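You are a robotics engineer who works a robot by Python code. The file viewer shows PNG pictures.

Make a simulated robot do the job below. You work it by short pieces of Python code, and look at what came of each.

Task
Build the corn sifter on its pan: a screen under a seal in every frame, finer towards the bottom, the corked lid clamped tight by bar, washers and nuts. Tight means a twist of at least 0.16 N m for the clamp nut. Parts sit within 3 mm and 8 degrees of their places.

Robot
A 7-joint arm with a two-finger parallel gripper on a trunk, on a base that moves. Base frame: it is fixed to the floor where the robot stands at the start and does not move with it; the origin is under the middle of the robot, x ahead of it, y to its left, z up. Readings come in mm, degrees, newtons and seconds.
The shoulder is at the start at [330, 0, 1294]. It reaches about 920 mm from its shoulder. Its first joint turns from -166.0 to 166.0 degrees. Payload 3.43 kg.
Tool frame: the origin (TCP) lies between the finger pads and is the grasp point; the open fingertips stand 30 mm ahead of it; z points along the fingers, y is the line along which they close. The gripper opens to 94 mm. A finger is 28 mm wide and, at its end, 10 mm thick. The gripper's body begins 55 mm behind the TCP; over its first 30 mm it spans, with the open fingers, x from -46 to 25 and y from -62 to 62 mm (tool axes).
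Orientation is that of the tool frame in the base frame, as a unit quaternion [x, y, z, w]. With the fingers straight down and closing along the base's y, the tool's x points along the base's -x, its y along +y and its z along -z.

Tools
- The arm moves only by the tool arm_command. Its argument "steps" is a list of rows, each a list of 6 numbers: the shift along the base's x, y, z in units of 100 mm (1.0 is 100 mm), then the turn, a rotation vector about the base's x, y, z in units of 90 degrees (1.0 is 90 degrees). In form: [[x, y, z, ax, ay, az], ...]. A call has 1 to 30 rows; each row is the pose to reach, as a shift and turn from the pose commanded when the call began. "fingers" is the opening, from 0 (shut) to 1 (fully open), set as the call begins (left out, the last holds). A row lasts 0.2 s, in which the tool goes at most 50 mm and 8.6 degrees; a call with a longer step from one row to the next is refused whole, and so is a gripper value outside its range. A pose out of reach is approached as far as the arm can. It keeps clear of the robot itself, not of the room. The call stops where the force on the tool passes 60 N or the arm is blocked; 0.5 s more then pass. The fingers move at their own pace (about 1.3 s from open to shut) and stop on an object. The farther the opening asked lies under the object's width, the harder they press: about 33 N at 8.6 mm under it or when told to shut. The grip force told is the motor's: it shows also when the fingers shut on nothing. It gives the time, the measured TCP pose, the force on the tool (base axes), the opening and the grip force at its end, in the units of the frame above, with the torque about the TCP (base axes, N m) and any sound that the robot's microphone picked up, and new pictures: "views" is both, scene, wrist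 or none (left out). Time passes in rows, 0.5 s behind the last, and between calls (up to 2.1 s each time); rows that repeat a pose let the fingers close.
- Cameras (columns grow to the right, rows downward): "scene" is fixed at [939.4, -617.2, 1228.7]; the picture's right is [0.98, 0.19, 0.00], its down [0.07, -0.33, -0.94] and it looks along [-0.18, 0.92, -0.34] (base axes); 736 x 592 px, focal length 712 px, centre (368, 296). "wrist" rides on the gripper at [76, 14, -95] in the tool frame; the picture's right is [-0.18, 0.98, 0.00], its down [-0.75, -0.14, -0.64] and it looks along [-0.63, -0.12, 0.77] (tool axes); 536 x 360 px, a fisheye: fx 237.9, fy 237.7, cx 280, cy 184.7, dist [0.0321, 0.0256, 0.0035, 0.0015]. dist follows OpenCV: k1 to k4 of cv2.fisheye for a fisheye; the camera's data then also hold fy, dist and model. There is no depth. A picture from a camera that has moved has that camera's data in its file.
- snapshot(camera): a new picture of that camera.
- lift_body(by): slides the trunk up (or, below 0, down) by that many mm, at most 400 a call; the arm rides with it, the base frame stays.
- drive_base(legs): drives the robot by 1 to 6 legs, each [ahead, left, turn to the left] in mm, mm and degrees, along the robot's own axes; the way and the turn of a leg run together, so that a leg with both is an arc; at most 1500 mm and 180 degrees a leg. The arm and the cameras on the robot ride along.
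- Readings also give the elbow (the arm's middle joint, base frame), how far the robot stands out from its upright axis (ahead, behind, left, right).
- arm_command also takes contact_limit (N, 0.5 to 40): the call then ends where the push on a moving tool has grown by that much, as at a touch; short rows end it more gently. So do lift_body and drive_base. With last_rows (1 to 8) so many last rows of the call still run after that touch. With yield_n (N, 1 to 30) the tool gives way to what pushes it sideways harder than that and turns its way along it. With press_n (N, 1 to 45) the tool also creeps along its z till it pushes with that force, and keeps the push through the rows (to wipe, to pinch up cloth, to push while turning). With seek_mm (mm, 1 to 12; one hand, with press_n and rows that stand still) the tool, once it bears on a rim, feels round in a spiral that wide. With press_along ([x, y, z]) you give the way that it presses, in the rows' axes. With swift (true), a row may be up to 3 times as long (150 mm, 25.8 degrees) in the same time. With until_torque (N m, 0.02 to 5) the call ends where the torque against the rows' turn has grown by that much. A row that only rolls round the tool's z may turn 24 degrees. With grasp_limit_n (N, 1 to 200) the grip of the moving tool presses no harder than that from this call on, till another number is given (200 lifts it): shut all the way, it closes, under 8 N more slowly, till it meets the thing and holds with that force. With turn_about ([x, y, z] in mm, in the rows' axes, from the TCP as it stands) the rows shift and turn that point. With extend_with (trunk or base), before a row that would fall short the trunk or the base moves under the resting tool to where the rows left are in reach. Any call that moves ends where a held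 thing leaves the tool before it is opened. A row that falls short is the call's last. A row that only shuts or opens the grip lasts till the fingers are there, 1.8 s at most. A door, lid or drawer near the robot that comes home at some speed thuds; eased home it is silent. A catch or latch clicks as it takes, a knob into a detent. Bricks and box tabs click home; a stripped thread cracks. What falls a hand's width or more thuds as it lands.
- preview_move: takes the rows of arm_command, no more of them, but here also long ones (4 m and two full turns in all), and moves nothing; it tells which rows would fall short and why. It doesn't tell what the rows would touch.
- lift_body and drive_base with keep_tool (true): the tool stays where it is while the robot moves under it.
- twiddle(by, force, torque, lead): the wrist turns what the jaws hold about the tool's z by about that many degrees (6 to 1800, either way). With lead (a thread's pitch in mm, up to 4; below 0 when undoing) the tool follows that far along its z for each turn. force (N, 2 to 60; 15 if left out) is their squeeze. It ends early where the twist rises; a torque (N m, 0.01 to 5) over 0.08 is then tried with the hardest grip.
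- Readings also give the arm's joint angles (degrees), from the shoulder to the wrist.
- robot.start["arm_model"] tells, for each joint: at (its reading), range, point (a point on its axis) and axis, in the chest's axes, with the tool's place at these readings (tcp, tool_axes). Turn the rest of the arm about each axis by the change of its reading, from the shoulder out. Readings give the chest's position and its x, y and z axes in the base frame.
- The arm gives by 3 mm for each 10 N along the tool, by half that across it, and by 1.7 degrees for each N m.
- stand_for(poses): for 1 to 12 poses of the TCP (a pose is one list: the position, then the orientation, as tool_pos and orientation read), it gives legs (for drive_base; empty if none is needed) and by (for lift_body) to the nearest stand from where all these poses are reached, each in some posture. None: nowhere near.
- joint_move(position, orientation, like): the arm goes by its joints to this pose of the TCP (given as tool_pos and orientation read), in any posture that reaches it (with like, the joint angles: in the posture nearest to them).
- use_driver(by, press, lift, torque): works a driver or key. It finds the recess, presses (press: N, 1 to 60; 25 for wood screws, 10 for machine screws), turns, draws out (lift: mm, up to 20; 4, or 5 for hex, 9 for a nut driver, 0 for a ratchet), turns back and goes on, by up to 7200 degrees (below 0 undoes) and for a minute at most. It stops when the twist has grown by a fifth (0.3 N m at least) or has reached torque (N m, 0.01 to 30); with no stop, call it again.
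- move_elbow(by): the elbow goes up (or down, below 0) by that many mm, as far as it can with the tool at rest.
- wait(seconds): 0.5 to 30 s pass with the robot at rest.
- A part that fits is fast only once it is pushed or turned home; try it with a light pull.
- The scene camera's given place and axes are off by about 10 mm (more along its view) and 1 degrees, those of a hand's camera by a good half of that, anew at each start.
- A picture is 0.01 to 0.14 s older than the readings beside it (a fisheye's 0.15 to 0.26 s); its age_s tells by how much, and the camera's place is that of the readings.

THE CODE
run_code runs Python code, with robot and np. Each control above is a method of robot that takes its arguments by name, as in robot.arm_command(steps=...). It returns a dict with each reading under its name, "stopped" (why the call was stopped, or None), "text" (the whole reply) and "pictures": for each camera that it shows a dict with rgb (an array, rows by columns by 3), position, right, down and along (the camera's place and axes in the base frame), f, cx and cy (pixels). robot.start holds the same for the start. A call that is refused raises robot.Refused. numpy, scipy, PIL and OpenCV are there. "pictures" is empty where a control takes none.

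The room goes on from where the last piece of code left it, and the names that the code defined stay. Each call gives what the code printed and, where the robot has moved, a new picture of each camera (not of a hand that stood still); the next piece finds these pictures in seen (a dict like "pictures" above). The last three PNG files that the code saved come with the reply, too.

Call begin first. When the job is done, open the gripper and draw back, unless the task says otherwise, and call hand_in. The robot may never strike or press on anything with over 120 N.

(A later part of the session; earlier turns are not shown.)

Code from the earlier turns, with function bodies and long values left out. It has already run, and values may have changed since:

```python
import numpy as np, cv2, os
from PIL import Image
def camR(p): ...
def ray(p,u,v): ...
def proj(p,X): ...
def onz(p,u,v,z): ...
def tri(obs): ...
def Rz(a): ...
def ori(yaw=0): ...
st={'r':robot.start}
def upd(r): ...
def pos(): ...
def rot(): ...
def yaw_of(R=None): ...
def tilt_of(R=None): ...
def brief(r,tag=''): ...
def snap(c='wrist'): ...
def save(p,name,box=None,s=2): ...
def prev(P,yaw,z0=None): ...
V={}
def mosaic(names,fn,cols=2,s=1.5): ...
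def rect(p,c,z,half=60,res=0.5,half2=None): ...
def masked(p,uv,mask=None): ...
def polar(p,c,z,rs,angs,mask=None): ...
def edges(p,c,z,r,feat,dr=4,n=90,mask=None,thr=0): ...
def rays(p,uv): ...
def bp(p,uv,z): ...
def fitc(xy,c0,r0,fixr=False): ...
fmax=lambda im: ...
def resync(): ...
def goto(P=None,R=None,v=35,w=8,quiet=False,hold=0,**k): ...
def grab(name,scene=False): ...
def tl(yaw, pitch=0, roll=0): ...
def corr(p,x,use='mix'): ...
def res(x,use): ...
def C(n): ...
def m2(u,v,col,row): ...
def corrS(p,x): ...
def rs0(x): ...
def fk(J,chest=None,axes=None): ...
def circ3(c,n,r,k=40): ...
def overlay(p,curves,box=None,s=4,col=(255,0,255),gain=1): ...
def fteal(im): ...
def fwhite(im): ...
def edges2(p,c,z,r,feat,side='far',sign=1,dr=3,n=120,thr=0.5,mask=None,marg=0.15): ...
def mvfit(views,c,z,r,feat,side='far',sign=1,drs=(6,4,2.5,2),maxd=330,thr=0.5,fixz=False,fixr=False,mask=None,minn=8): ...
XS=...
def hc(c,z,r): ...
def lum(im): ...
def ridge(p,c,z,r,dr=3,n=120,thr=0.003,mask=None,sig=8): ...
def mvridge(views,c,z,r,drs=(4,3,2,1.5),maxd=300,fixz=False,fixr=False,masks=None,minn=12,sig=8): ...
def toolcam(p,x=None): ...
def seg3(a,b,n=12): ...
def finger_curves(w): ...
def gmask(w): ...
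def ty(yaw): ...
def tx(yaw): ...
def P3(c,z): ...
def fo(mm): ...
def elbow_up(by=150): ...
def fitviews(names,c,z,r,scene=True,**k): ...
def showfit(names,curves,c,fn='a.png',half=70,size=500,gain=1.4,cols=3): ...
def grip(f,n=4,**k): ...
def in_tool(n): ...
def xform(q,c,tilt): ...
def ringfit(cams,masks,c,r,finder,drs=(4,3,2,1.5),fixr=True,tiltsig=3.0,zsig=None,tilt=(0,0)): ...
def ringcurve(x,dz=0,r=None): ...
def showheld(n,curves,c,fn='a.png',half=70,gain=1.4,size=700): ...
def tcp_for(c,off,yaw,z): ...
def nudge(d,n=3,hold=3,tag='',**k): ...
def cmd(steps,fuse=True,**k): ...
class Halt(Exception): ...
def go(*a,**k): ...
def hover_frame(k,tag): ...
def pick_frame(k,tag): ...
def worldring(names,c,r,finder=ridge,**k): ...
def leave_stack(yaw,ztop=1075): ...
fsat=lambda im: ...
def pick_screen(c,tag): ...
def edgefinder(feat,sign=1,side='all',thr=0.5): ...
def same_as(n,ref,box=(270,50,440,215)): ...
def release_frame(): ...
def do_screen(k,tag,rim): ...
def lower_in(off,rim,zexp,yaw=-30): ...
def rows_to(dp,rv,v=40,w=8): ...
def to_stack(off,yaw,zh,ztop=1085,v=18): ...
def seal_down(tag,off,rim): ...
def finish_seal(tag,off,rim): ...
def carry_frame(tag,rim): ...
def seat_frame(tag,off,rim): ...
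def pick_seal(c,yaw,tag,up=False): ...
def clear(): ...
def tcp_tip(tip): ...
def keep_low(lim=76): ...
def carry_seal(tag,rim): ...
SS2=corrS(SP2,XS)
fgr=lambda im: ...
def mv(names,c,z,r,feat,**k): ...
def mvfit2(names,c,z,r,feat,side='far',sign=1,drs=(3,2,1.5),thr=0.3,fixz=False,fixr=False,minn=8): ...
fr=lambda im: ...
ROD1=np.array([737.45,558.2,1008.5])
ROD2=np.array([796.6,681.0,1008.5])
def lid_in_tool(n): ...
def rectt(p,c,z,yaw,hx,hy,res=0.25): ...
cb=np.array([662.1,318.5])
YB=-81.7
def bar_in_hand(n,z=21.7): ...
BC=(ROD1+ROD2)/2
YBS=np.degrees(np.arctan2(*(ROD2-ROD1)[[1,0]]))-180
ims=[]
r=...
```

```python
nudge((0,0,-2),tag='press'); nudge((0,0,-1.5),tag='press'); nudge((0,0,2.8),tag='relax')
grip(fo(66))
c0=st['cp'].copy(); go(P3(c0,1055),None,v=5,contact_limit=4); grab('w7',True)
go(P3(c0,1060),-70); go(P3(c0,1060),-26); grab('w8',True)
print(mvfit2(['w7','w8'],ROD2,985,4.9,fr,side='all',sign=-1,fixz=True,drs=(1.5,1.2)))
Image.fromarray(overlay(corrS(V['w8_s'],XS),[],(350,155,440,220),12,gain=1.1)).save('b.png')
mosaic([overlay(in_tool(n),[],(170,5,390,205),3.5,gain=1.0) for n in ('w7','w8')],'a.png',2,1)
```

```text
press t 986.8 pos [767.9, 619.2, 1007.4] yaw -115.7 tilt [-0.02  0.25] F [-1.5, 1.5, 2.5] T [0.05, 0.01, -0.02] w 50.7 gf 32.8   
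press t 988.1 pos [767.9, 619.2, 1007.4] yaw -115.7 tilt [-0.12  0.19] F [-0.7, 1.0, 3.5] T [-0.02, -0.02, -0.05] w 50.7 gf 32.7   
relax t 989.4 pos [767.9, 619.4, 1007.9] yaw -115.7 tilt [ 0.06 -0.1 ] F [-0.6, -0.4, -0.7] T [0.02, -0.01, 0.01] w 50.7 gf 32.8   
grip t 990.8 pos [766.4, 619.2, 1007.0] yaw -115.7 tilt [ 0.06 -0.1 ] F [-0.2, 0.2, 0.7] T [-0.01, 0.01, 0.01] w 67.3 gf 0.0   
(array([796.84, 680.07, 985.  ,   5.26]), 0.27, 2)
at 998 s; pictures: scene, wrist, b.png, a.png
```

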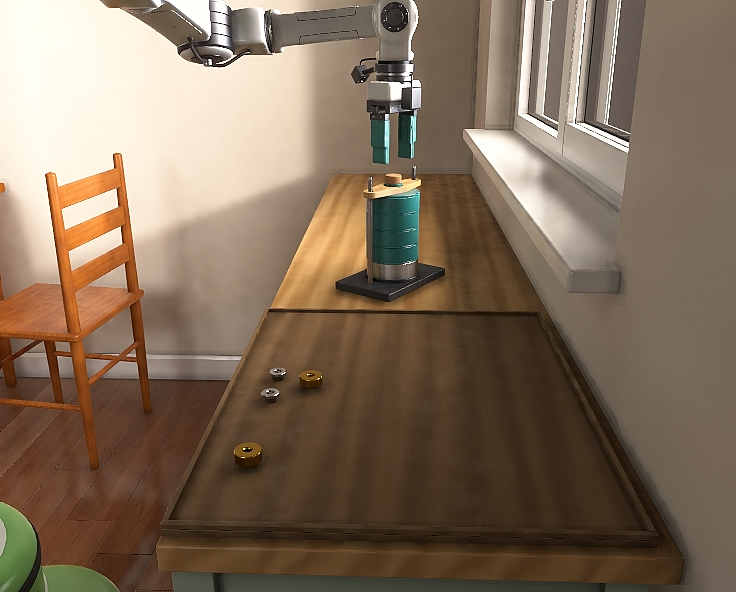

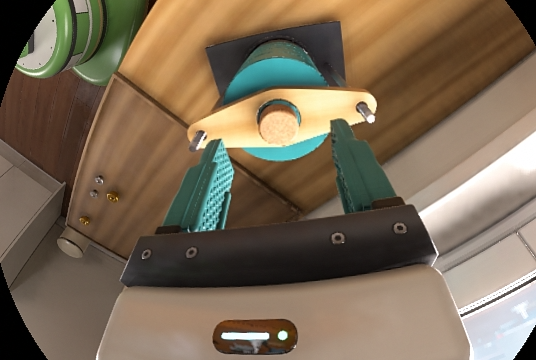

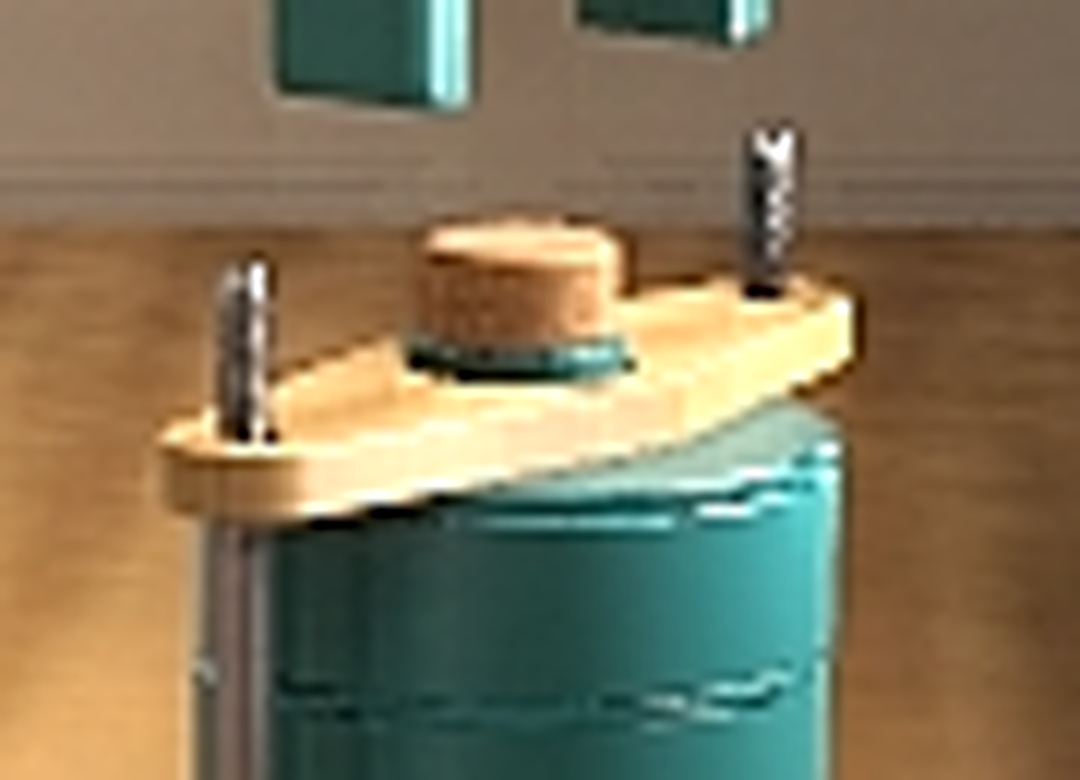

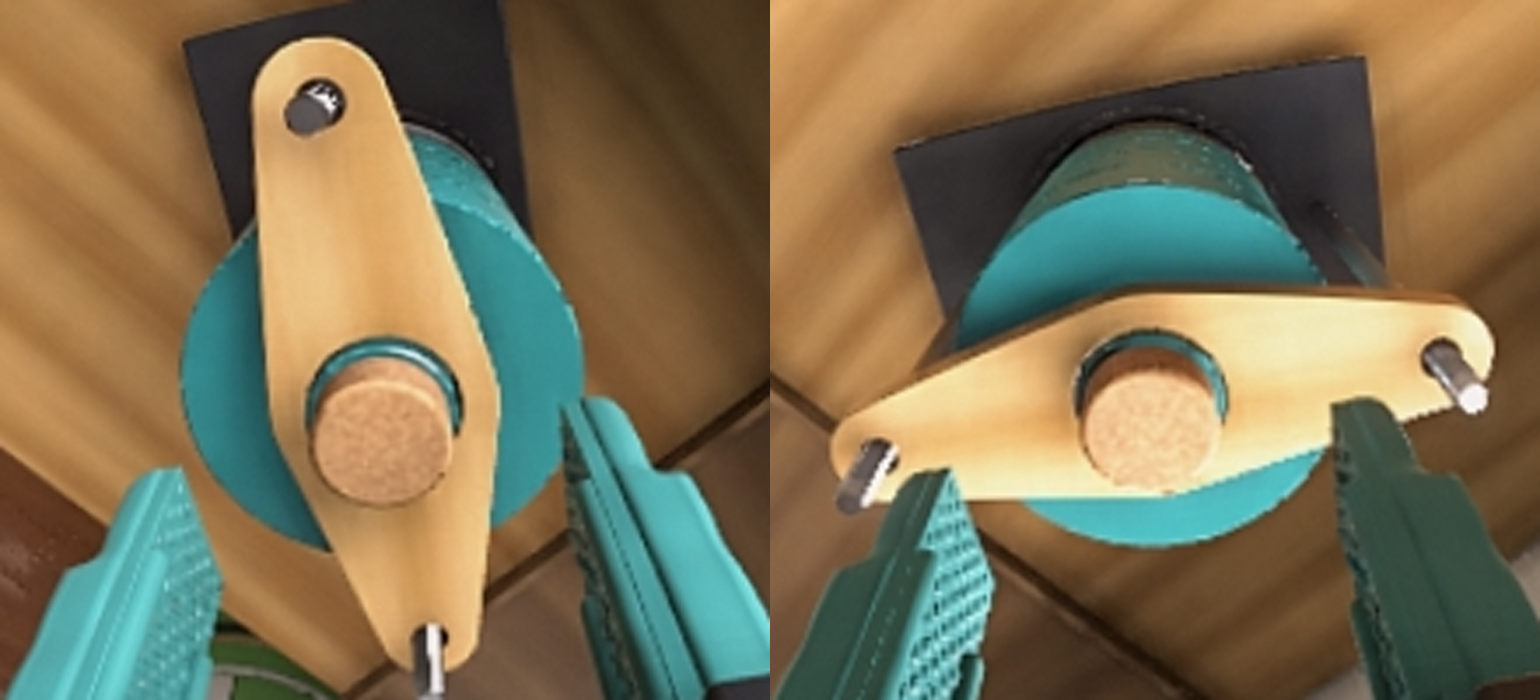

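```python
Wc=[onz(SS2,270.3,393,818),onz(SS2,278,371.3,818)]; Nc=[onz(SS2,247.5,449.5,821),onz(SS2,310.8,376,821)]; print(Wc,Nc)
go((790,420,1075),-30); go((760,250,1000),-30,fingers=fo(44))
mid=(Wc[0]+Wc[1])/2
go(P3(mid,930),8); elbow_up(60); go(P3(mid,862),8,v=15); grab('h5',True); print(clear())
go(P3(mid,868)+[-8,0,0],tl(8,-30),v=10,w=5); grab('h6',True); print(clear())
mosaic([overlay(in_tool(n),[],(190,50,370,170),5,gain=1.3) for n in ('h5','h6')],'a.png',2,1)
```

```text
[array([691.82, 119.94, 818.  ]), array([682.9 , 180.71, 818.  ])] [array([709.53, -13.2 , 821.  ]), array([730.69, 169.13, 821.  ])]
({'wall': 275, 'rod': 120}, [670.5, 474.9, 1132.1], [-29.7, 58.1, 123.5, 121.8, -45.6, -83.1, -87.7])
({'wall': 323, 'rod': 118}, [667.3, 454.6, 1112.0], [-26.2, 55.2, 136.0, 135.1, -6.0, -97.7, -105.5])
at 1010 s; pictures: scene, wrist, a.png
```

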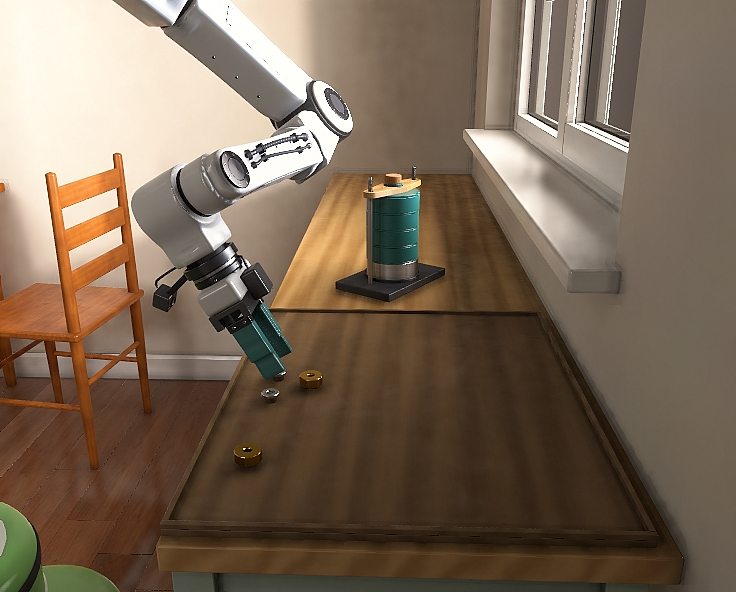

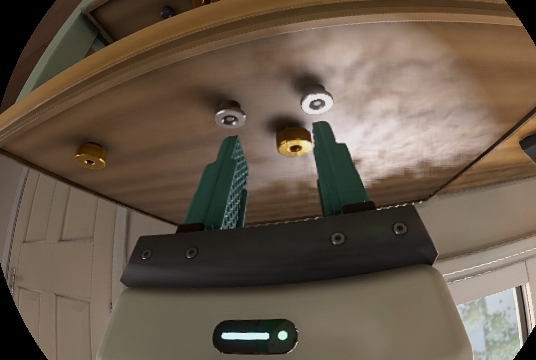

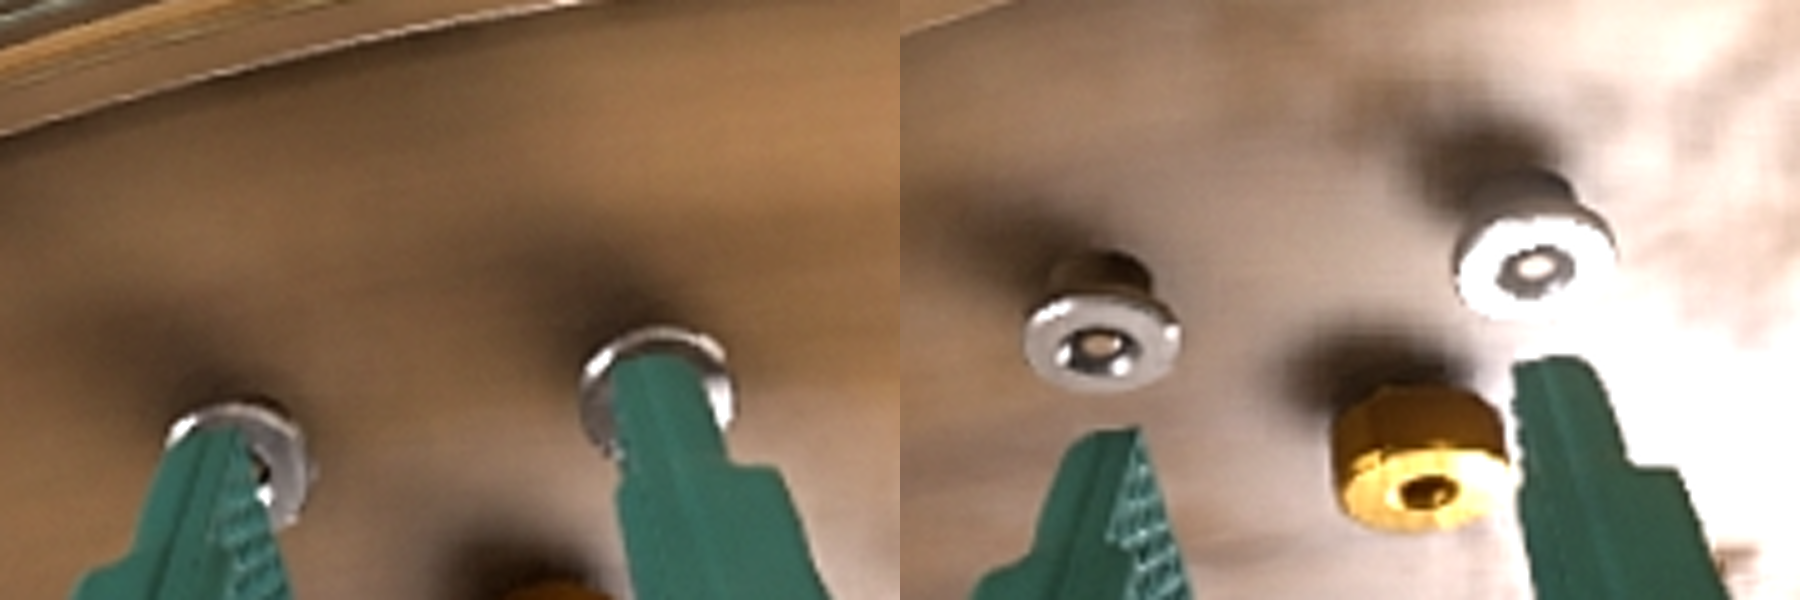

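```python
go(P3(mid,880),8,v=10,w=5)
go(P3(Wc[0],862),8,v=10); grab('h7',True)
go(P3(Wc[0],862),-60,w=6); grab('h8',True)
go(P3(Wc[1],862),-60,v=10); grab('h9',True); print(clear())
go(P3(Wc[1],862),8,w=6); grab('h10',True)
fbl=lambda im:im[...,2]-0.55*im[...,0]
HV=['h1','h6','h7','h8','h9','h10','v4','v10','c1','c2','SS']
WF=[];NF=[]
for c in Wc:
    x=mvfit2(HV,c,818,11,fbl,drs=(3,2,1.5)); print('washer',x); WF.append(x[0])
fye=lambda im:im[...,1]-1.3*im[...,2]
for c in Nc:
    x=mvfit2(HV+['h2','h3','v3','f4a','h5'],c,821,15,fye,drs=(4,3,2,1.5)); print('nut',x); NF.append(x[0])
ims=[]
for x,ns in ((WF[0],('h7','h8','h6','SS')),(WF[1],('h9','h10','h6','SS')),(NF[1],('h9','h1','h6','SS'))):
    for n in ns:
        q=SS2 if n=='SS' else C(n); uv=proj(q,x[:3])[0]; h=16 if n=='SS' else 28
        ims.append(cv2.resize(overlay(q,[hc(x,x[2],x[3]),hc(x,x[2],4.3)],(int(uv[0])-h,int(uv[1])-h,int(uv[0])+h,int(uv[1])+h),400/(2*h),gain=1.2),(400,400)))
mosaic(ims,'a.png',4,1)
```

```text
({'wall': 228, 'rod': 182}, [739.2, 467.5, 1224.9], [-18.6, 74.7, 133.3, 122.9, -50.4, -65.6, -34.3])
washer (array([690.82, 120.11, 819.17,  10.82]), 0.36, 11)
washer (array([682.  , 179.44, 819.09,  10.97]), 0.32, 9)
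nut (array([711.44, -18.94, 824.16,  13.66]), 0.38, 10)
nut (array([730.65, 165.2 , 824.34,  14.01]), 0.42, 11)
at 1023 s; pictures: scene, wrist, a.png
```

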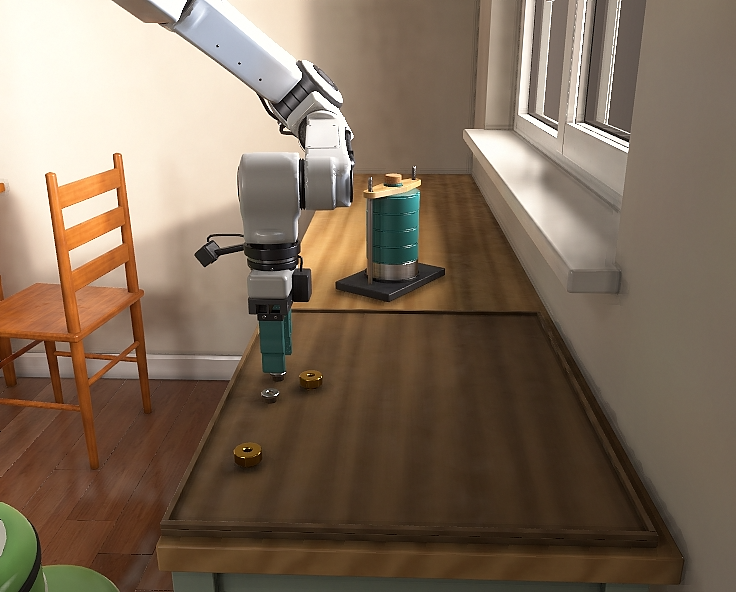

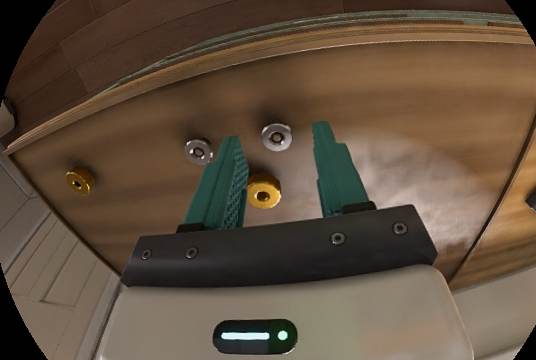

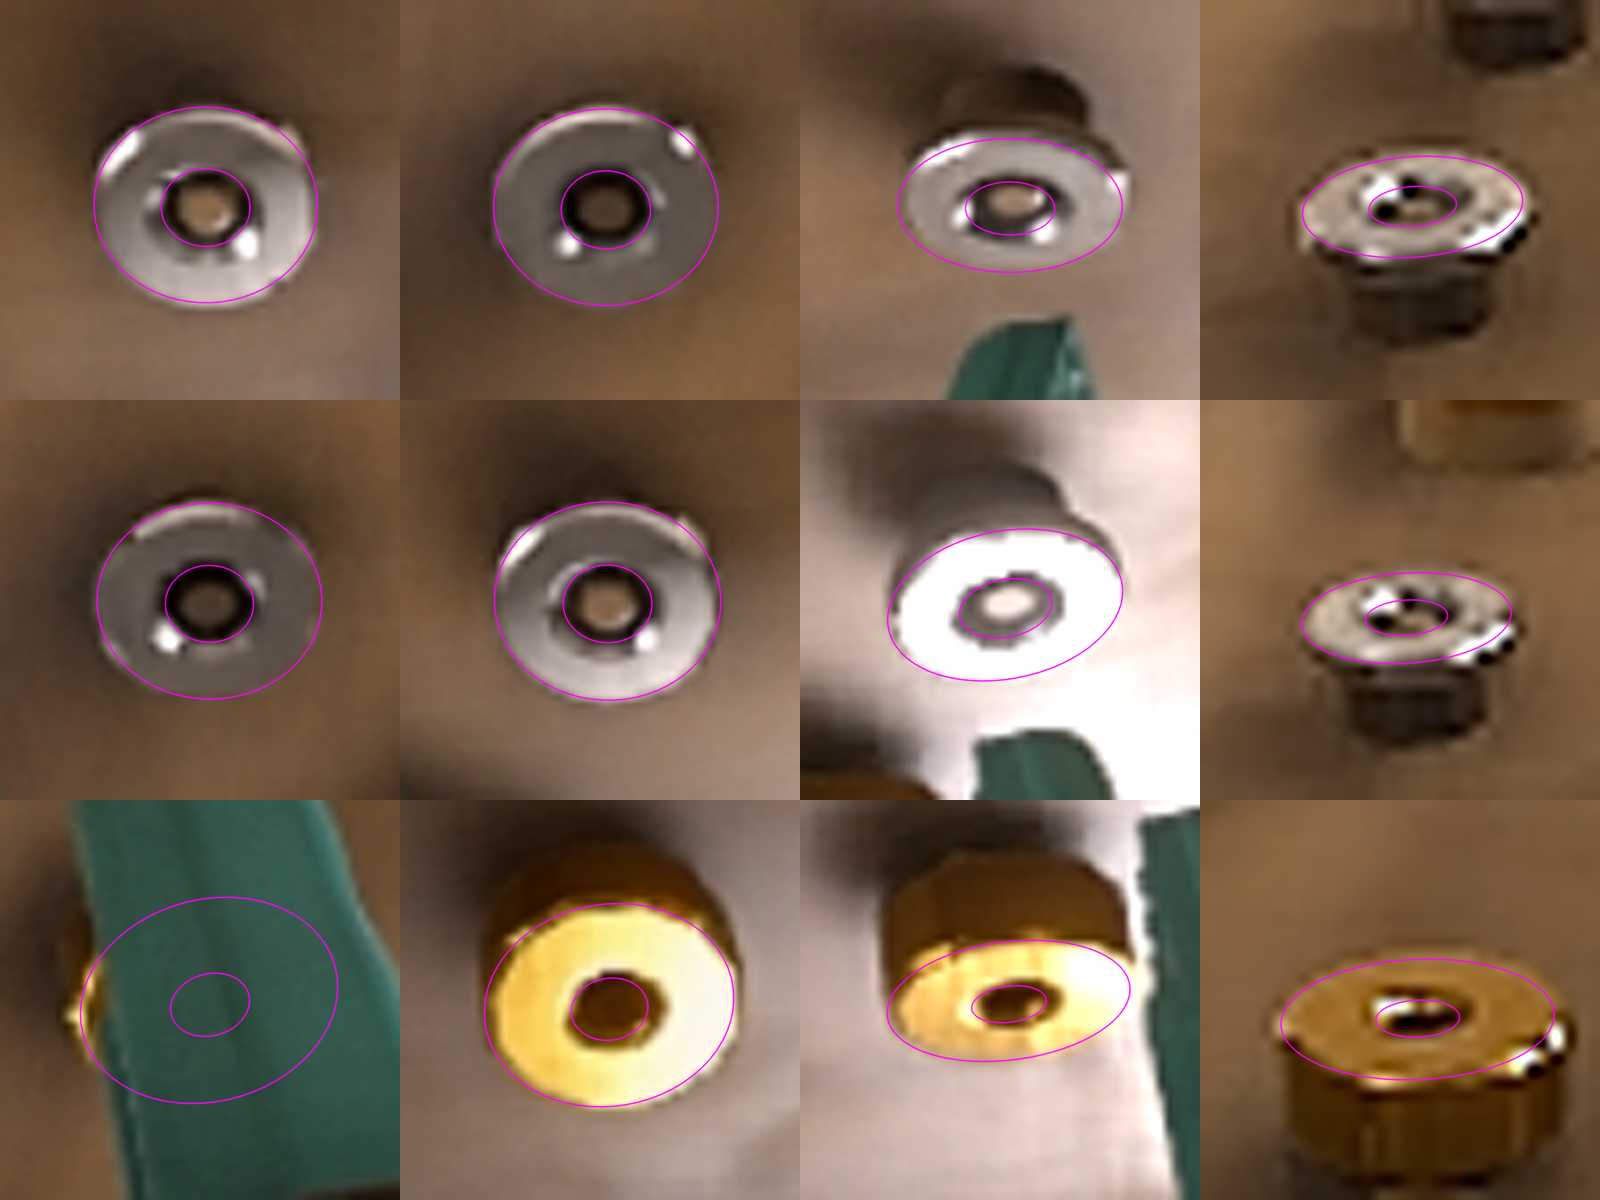

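```python
def pick_washer(c,tag):
    go(P3(c,858),8,v=5,fingers=fo(34)); go(P3(c,844.2),8,v=1.5,contact_limit=3); brief(st['r'])
    r=grip(0)
    if not 17<r['grip_width']<24: raise Halt('grip')
    grab(tag+'a',True)
    r=go(P3(c,854),8,v=1,contact_limit=4); brief(r)
    go(P3(c,885),8,v=10); grab(tag+'b',True)
    m=gmask(st['r']['grip_width'])
    for n in (tag+'a',tag+'b'):
        print(mvfit([in_tool(n)],(0,0),25,11,fbl,side='all',fixz=True,fixr=True,mask=m,drs=(2.5,1.5),thr=0.2))
    cur=[hc((0,-0.3),25,11),hc((0,-0.3),25,5)]
    mosaic([overlay(in_tool(n),cur,(245,115,315,185),9,gain=1.2) for n in (tag+'a',tag+'b')]+[cv2.resize(overlay(corrS(V[tag+'b_s'],XS),[],(245,320,315,410),7,gain=1.4),(490,630))[:, :490].repeat(1,1)][:0],'a.png',2,1)
    Image.fromarray(overlay(corrS(V[tag+'b_s'],XS),[],(245,320,325,410),8,gain=1.5)).save('b.png')
pick_washer(WF[1],'x1')
```

```text
t 1026.3 pos [681.1, 179.5, 844.2] yaw 7.9 tilt [ 0.01 -0.11] F [-0.1, 0.2, 0.3] T [-0.02, -0.02, -0.01] w 35.3 gf 0.0   
grip t 1027.9 pos [681.2, 179.6, 843.8] yaw 7.9 tilt [ 0.02 -0.23] F [-0.3, 0.3, -0.6] T [0.01, -0.01, 0.03] w 20.7 gf 32.4   
 t 1030.7 pos [681.9, 180.2, 854.4] yaw 7.9 tilt [ 0.01 -0.11] F [-0.2, 0.1, 0.1] T [0.03, 0.0, 0.01] w 20.7 gf 33.0   
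(array([-0.07, -0.36, 25.  , 11.  ]), 0.15, 1)
(array([-0.12, -0.4 , 25.  , 11.  ]), 0.13, 1)
at 1032 s; pictures: scene, wrist, a.png, b.png
```

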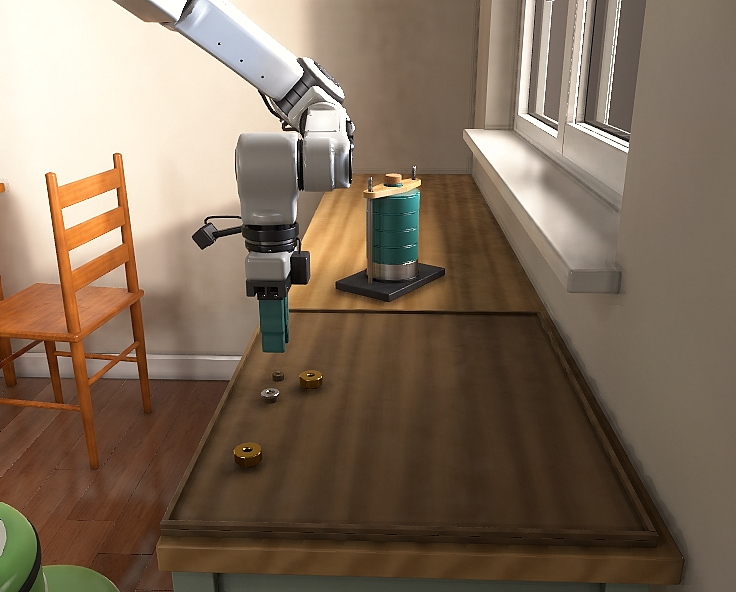

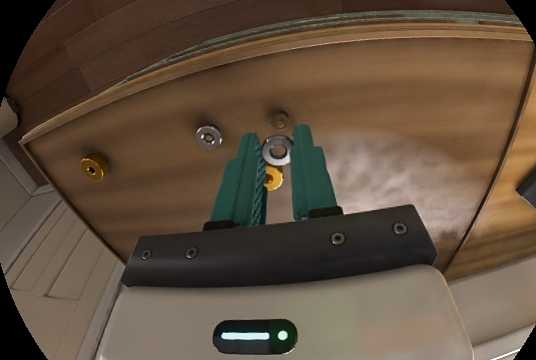

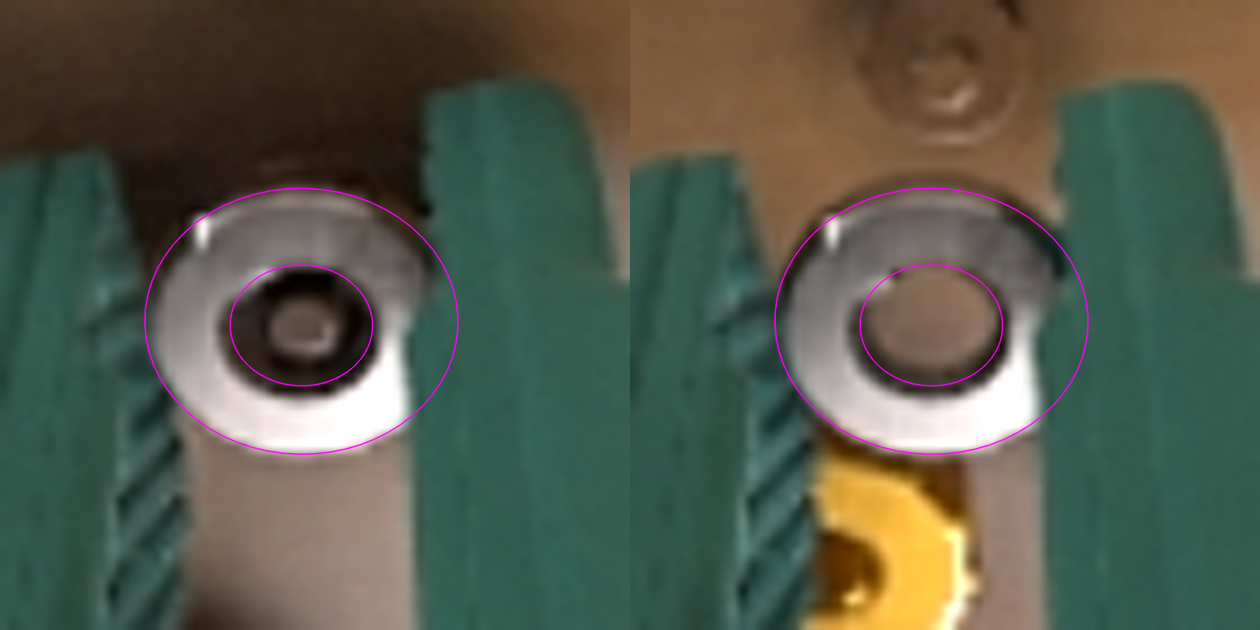

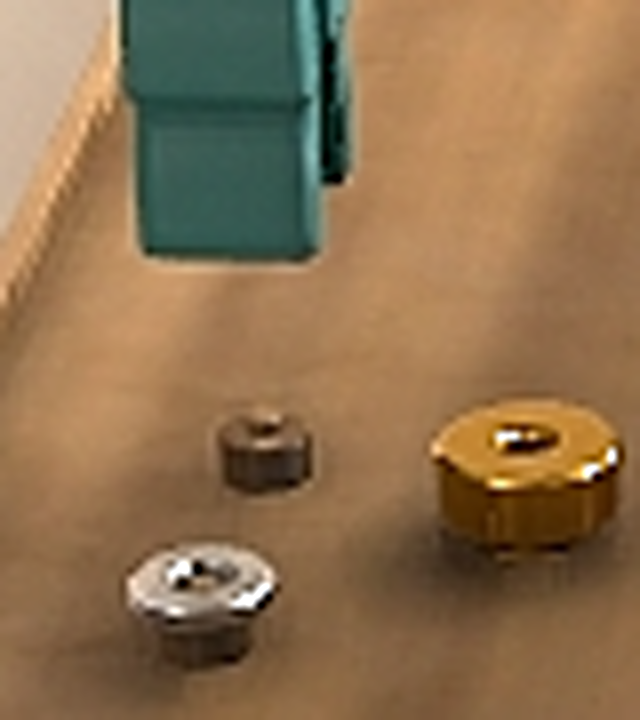

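```python
def carry_to_rod(R_,zh,tag,yaw=8,off=(0,0)):
    c=st['cp'].copy()
    go((max(c[0],760),max(c[1],150),990),yaw,v=20); go((830,230,1075),yaw,v=25); keep_low(74)
    go((790,420,1075),yaw,v=20); go(tcp_for(R_,off,yaw,1075),yaw,v=20); print(clear())
    go(tcp_for(R_,off,yaw,zh+12),yaw,v=4,contact_limit=3); grab(tag+'c',True)
    go(tcp_for(R_,off,yaw,zh),yaw,v=2,contact_limit=3); grab(tag+'d',True); brief(st['r']); print(st['cp'])
    ims=[]
    for n in (tag+'c',tag+'d'):
        zt_=V[n]['cp'][2]-1008.5; o=(off[0],off[1]-0.3)
        ims.append(overlay(in_tool(n),[hc(o,zt_,2.7),hc(o,zt_+23.5,5)],(240,95,320,175),9,gain=1.1))
    mosaic(ims,'a.png',2,1)
    q=corrS(V[tag+'d_s'],XS); u,v=proj(q,R_)[0].astype(int)
    Image.fromarray(overlay(q,[],(u-25,v-25,u+25,v+25),12,gain=1.1)).save('b.png')
carry_to_rod(ROD1,1042,'x1')
```

```text
elbow down 77.3 -> 71.8
({'wall': 248, 'rod': 226}, [414.0, 608.7, 1282.2], [-79.4, 80.1, 92.3, 108.3, -79.7, -91.1, -12.0])
 t 1047.2 pos [737.9, 557.4, 1042.2] yaw 8.0 tilt [-0.13  0.22] F [-0.8, -0.8, 0.4] T [0.02, -0.02, 0.01] w 20.7 gf 32.8   
[ 737.48  558.11 1042.04]
at 1047 s; pictures: scene, wrist, a.png, b.png
```

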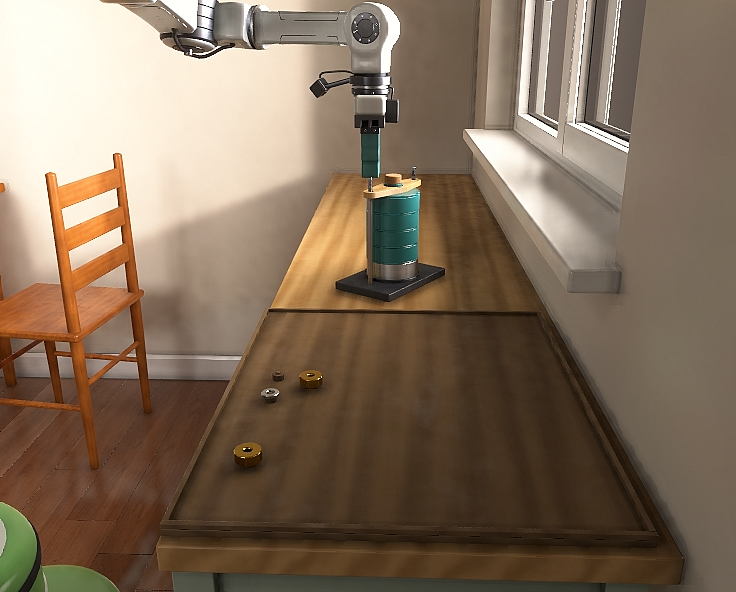

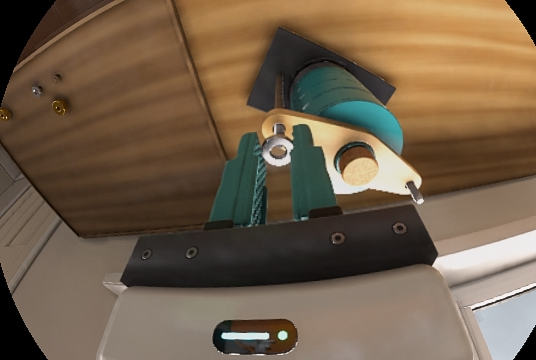

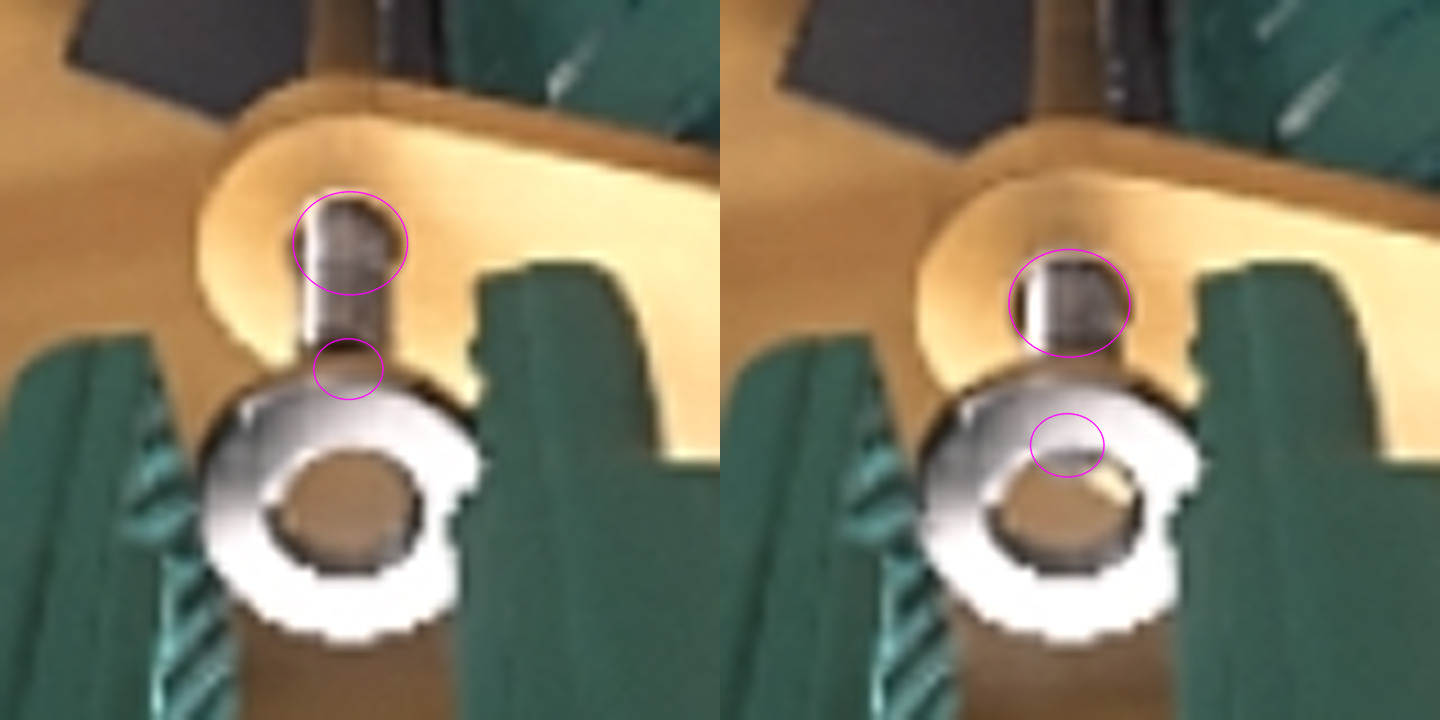

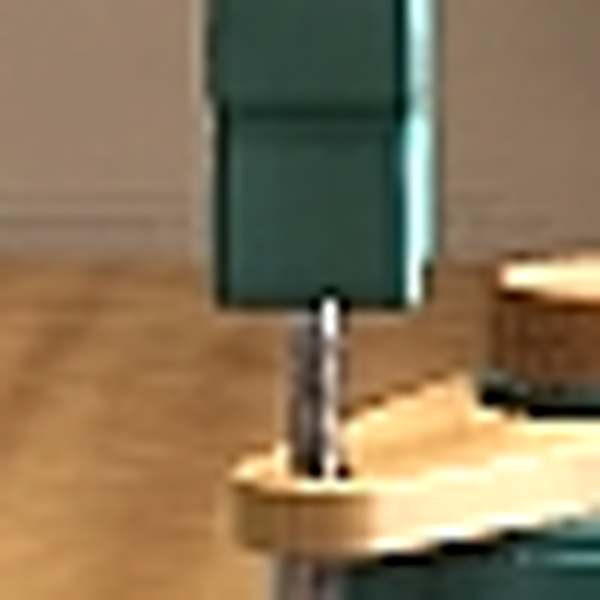

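```python
def drop_washer(R_,tag,off=(0,0)):
    r=goto(tcp_for(R_,off,8,1030),8,v=0.6,contact_limit=2.5)
    if r['stopped']: raise Halt('washer met something')
    r=goto(tcp_for(R_,off,8,1012),8,v=0.8,contact_limit=2.5)
    if not (1013<r['tool_pos'][2]<1018): raise Halt('height')
    nudge((0,0,0.5),n=1,hold=1)
    grab(tag+'e',True)
    grip(fo(32))
    go(P3(st['cp'],1055),8,v=4,contact_limit=3); grab(tag+'f',True)
    mosaic([overlay(in_tool(n),[],(240,95,320,185),8,gain=1.0) for n in (tag+'e',tag+'f')],'a.png',2,1)
    q=corrS(V[tag+'f_s'],XS); u,v=proj(q,R_)[0].astype(int)
    Image.fromarray(overlay(q,[],(u-25,v-20,u+25,v+30),12,gain=1.1)).save('b.png')
drop_washer(ROD1,'x1')
```

```text
t 1051.7 pos [737.3, 557.6, 1030.9] yaw 8.0 tilt [-0.13  0.22] F [0.0, -0.8, -0.8] T [-0.06, -0.02, 0.01] w 20.7 gf 33.0   
     err [-0.15 -0.6   0.9 ] [0.22 0.13 0.02]
 t 1056.4 pos [737.1, 557.7, 1015.7] yaw 7.9 tilt [-0.13  0.22] F [0.2, -0.2, 1.6] T [0.0, 0.01, -0.02] w 20.7 gf 33.4 STOP stopped in row 21: the force on the tool changed by as much as was asked; the commanded pose now lies on the row's line, as far along as the tool got 
 t 1056.9 pos [738.3, 558.8, 1016.0] yaw 8.0 tilt [-0.13  0.22] F [-0.2, -1.1, 0.2] T [0.0, 0.01, 0.02] w 20.7 gf 33.4   
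grip t 1058.8 pos [738.0, 558.4, 1015.6] yaw 7.9 tilt [-0.09 -0.35] F [0.2, 0.2, -0.1] T [-0.02, -0.01, 0.0] w 32.8 gf 0.1
at 1062 s; pictures: scene, wrist, a.png, b.png
```

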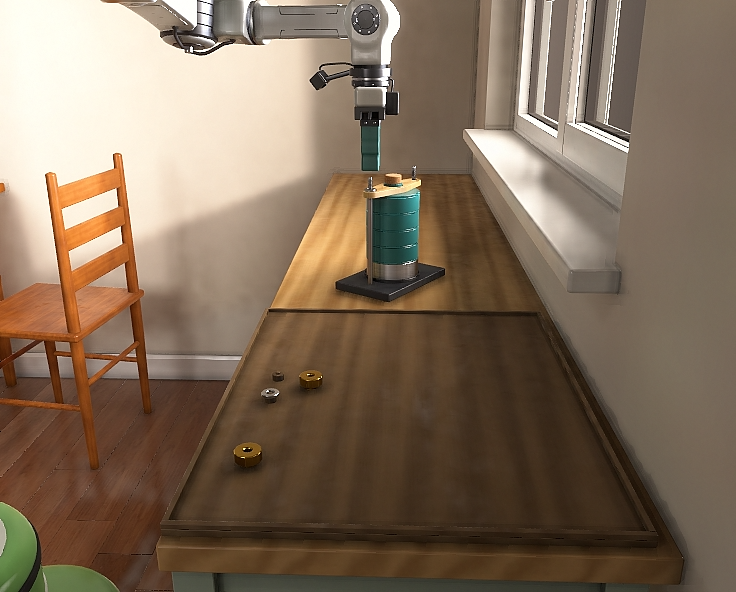

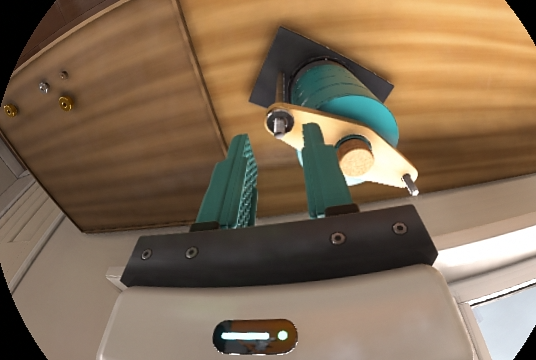

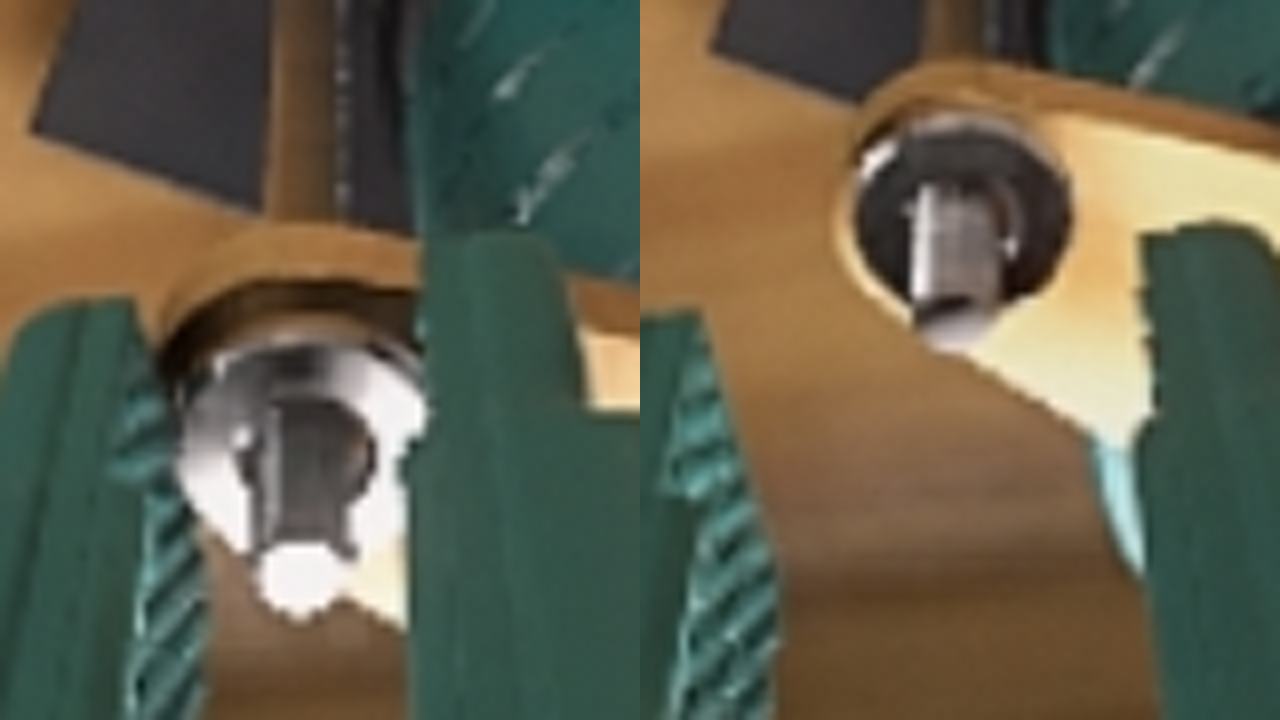

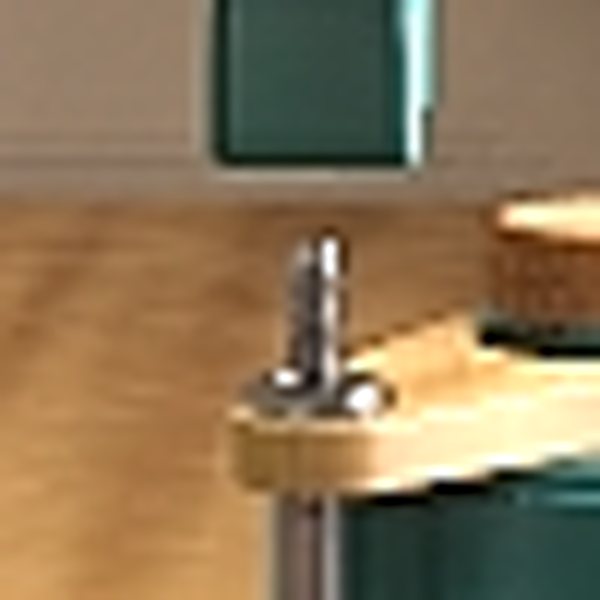

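```python
def back_to_tray(c,yaw=8,w=34):
    go(P3(st['cp'],1075),None,v=15); go((790,420,1075),yaw,v=25); go((790,200,1000),yaw,fingers=fo(w))
    go(P3(c,930),yaw,v=25)
    if st['r']['elbow'][2]<1200: elbow_up(60)
    go(P3(c,870),yaw,v=15); print(clear())
back_to_tray(WF[0])
pick_washer(WF[0],'x2')
carry_to_rod(ROD2,1042,'x2')
```

```text
({'wall': 248, 'rod': 136}, [710.9, 442.1, 1146.2], [-19.7, 60.6, 121.3, 120.4, -48.5, -81.9, -95.3])
 t 1076.4 pos [692.0, 120.7, 843.3] yaw 8.0 tilt [-0.23 -0.02] F [1.0, 0.5, 0.2] T [-0.01, 0.0, 0.03] w 35.0 gf 0.1   
grip t 1078.0 pos [692.2, 120.8, 843.0] yaw 8.0 tilt [-0.23 -0.02] F [1.0, 0.7, 0.6] T [0.0, 0.0, 0.02] w 21.1 gf 32.8   
 t 1080.8 pos [690.9, 119.6, 854.0] yaw 8.0 tilt [-0.23 -0.02] F [0.3, -0.5, -0.2] T [0.04, 0.01, 0.02] w 21.1 gf 33.3   
(array([ 0.99, -0.08, 25.  , 11.  ]), 0.02, 1)
(array([ 0.95, -0.15, 25.  , 11.  ]), 0.13, 1)
elbow down 82.5 -> 71.2
({'wall': 208, 'rod': 227}, [472.6, 613.9, 1289.7], [-69.8, 81.3, 88.6, 78.6, -81.2, -89.4, 8.3])
 t 1098.9 pos [796.3, 680.3, 1042.9] yaw 7.9 tilt [0.23 0.02] F [0.1, -0.2, 0.2] T [-0.04, -0.01, -0.01] w 21.1 gf 32.6   
[ 796.56  680.9  1042.09]
at 1099 s; pictures: scene, wrist, a.png, b.png
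```

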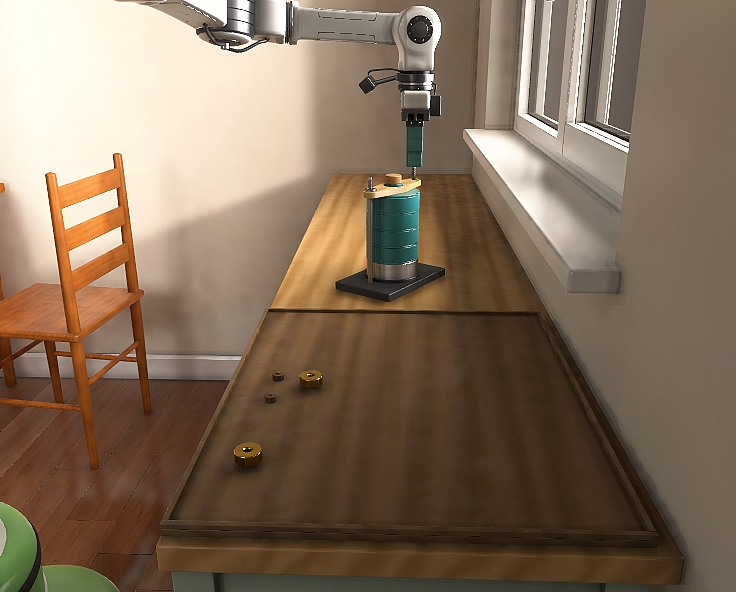

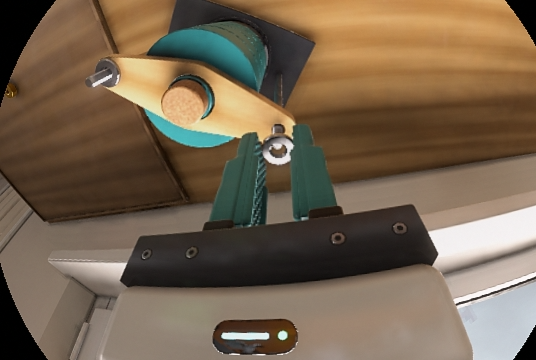

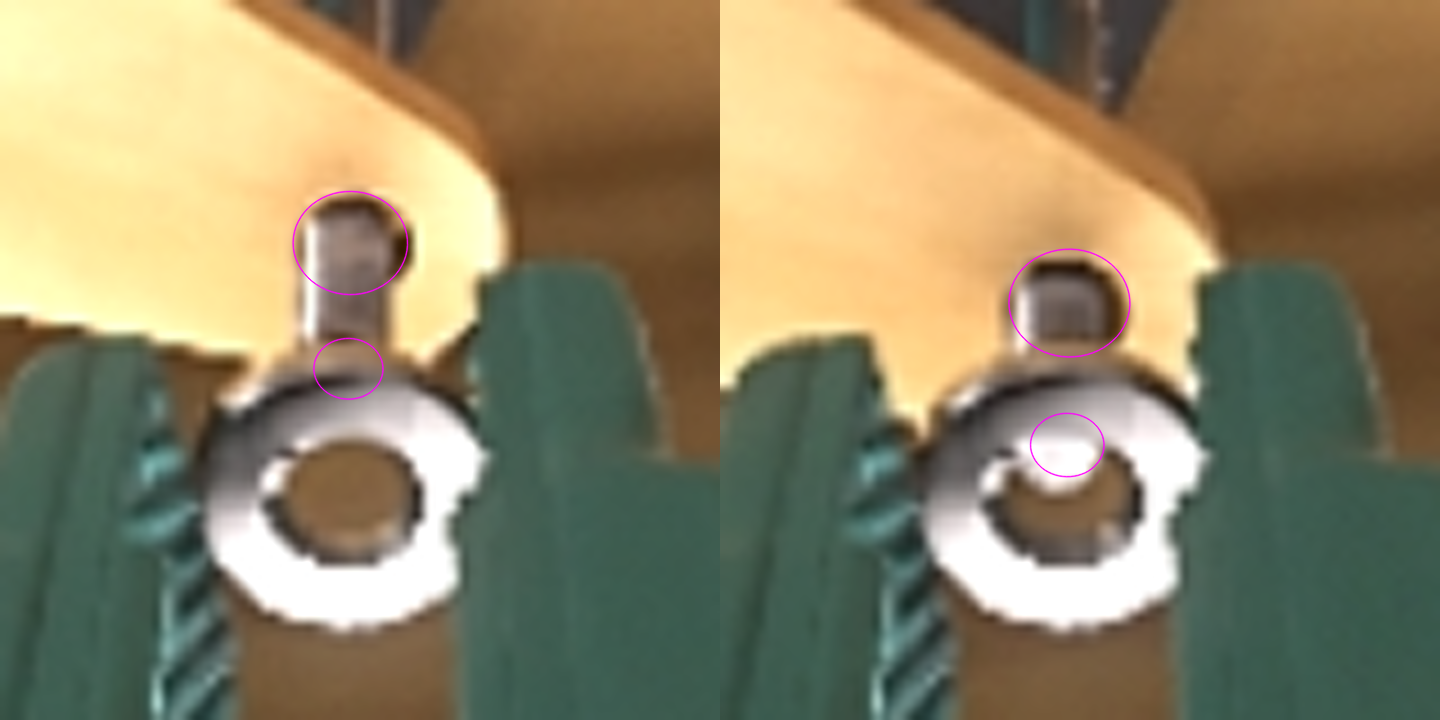

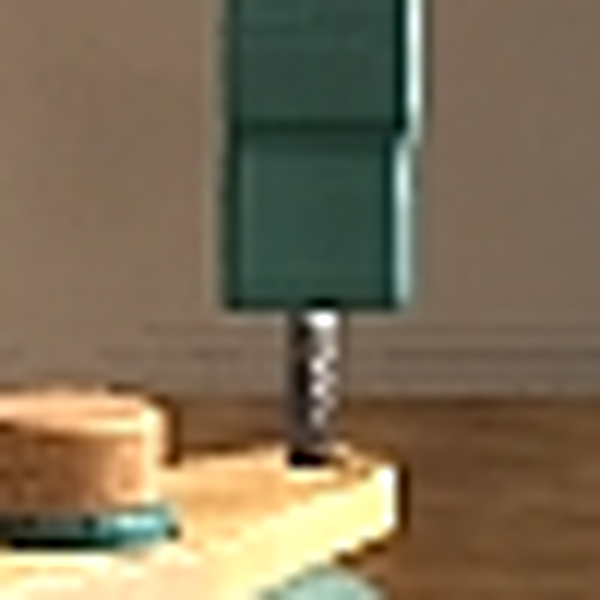

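```python
go(tcp_for(ROD2,(1.3,0.3),8,1041),8,v=1)
drop_washer(ROD2,'x2',(1.3,0.3))
```

```text
t 1102.5 pos [797.5, 680.2, 1036.9] yaw 7.9 tilt [0.11 0.01] F [-0.7, -0.5, 0.2] T [-0.02, 0.02, 0.02] w 21.1 gf 33.0 STOP stopped in row 11: the force on the tool changed by as much as was asked; the commanded pose now lies on the row's line, as far along as the tool got 
Traceback (most recent call last):
  File "code97", line 3, in <module>
    drop_washer(ROD2,'x2',(1.3,0.3))
    ~~~~~~~~~~~^^^^^^^^^^^^^^^^^^^^^
  File "code95", line 4, in drop_washer
    if r['stopped']: raise Halt('washer met something')
                     ^^^^^^^^^^^^^^^^^^^^^^^^^^^^^^^^^^
Halt: washer met something
at 1102 s; pictures: scene, wrist
```

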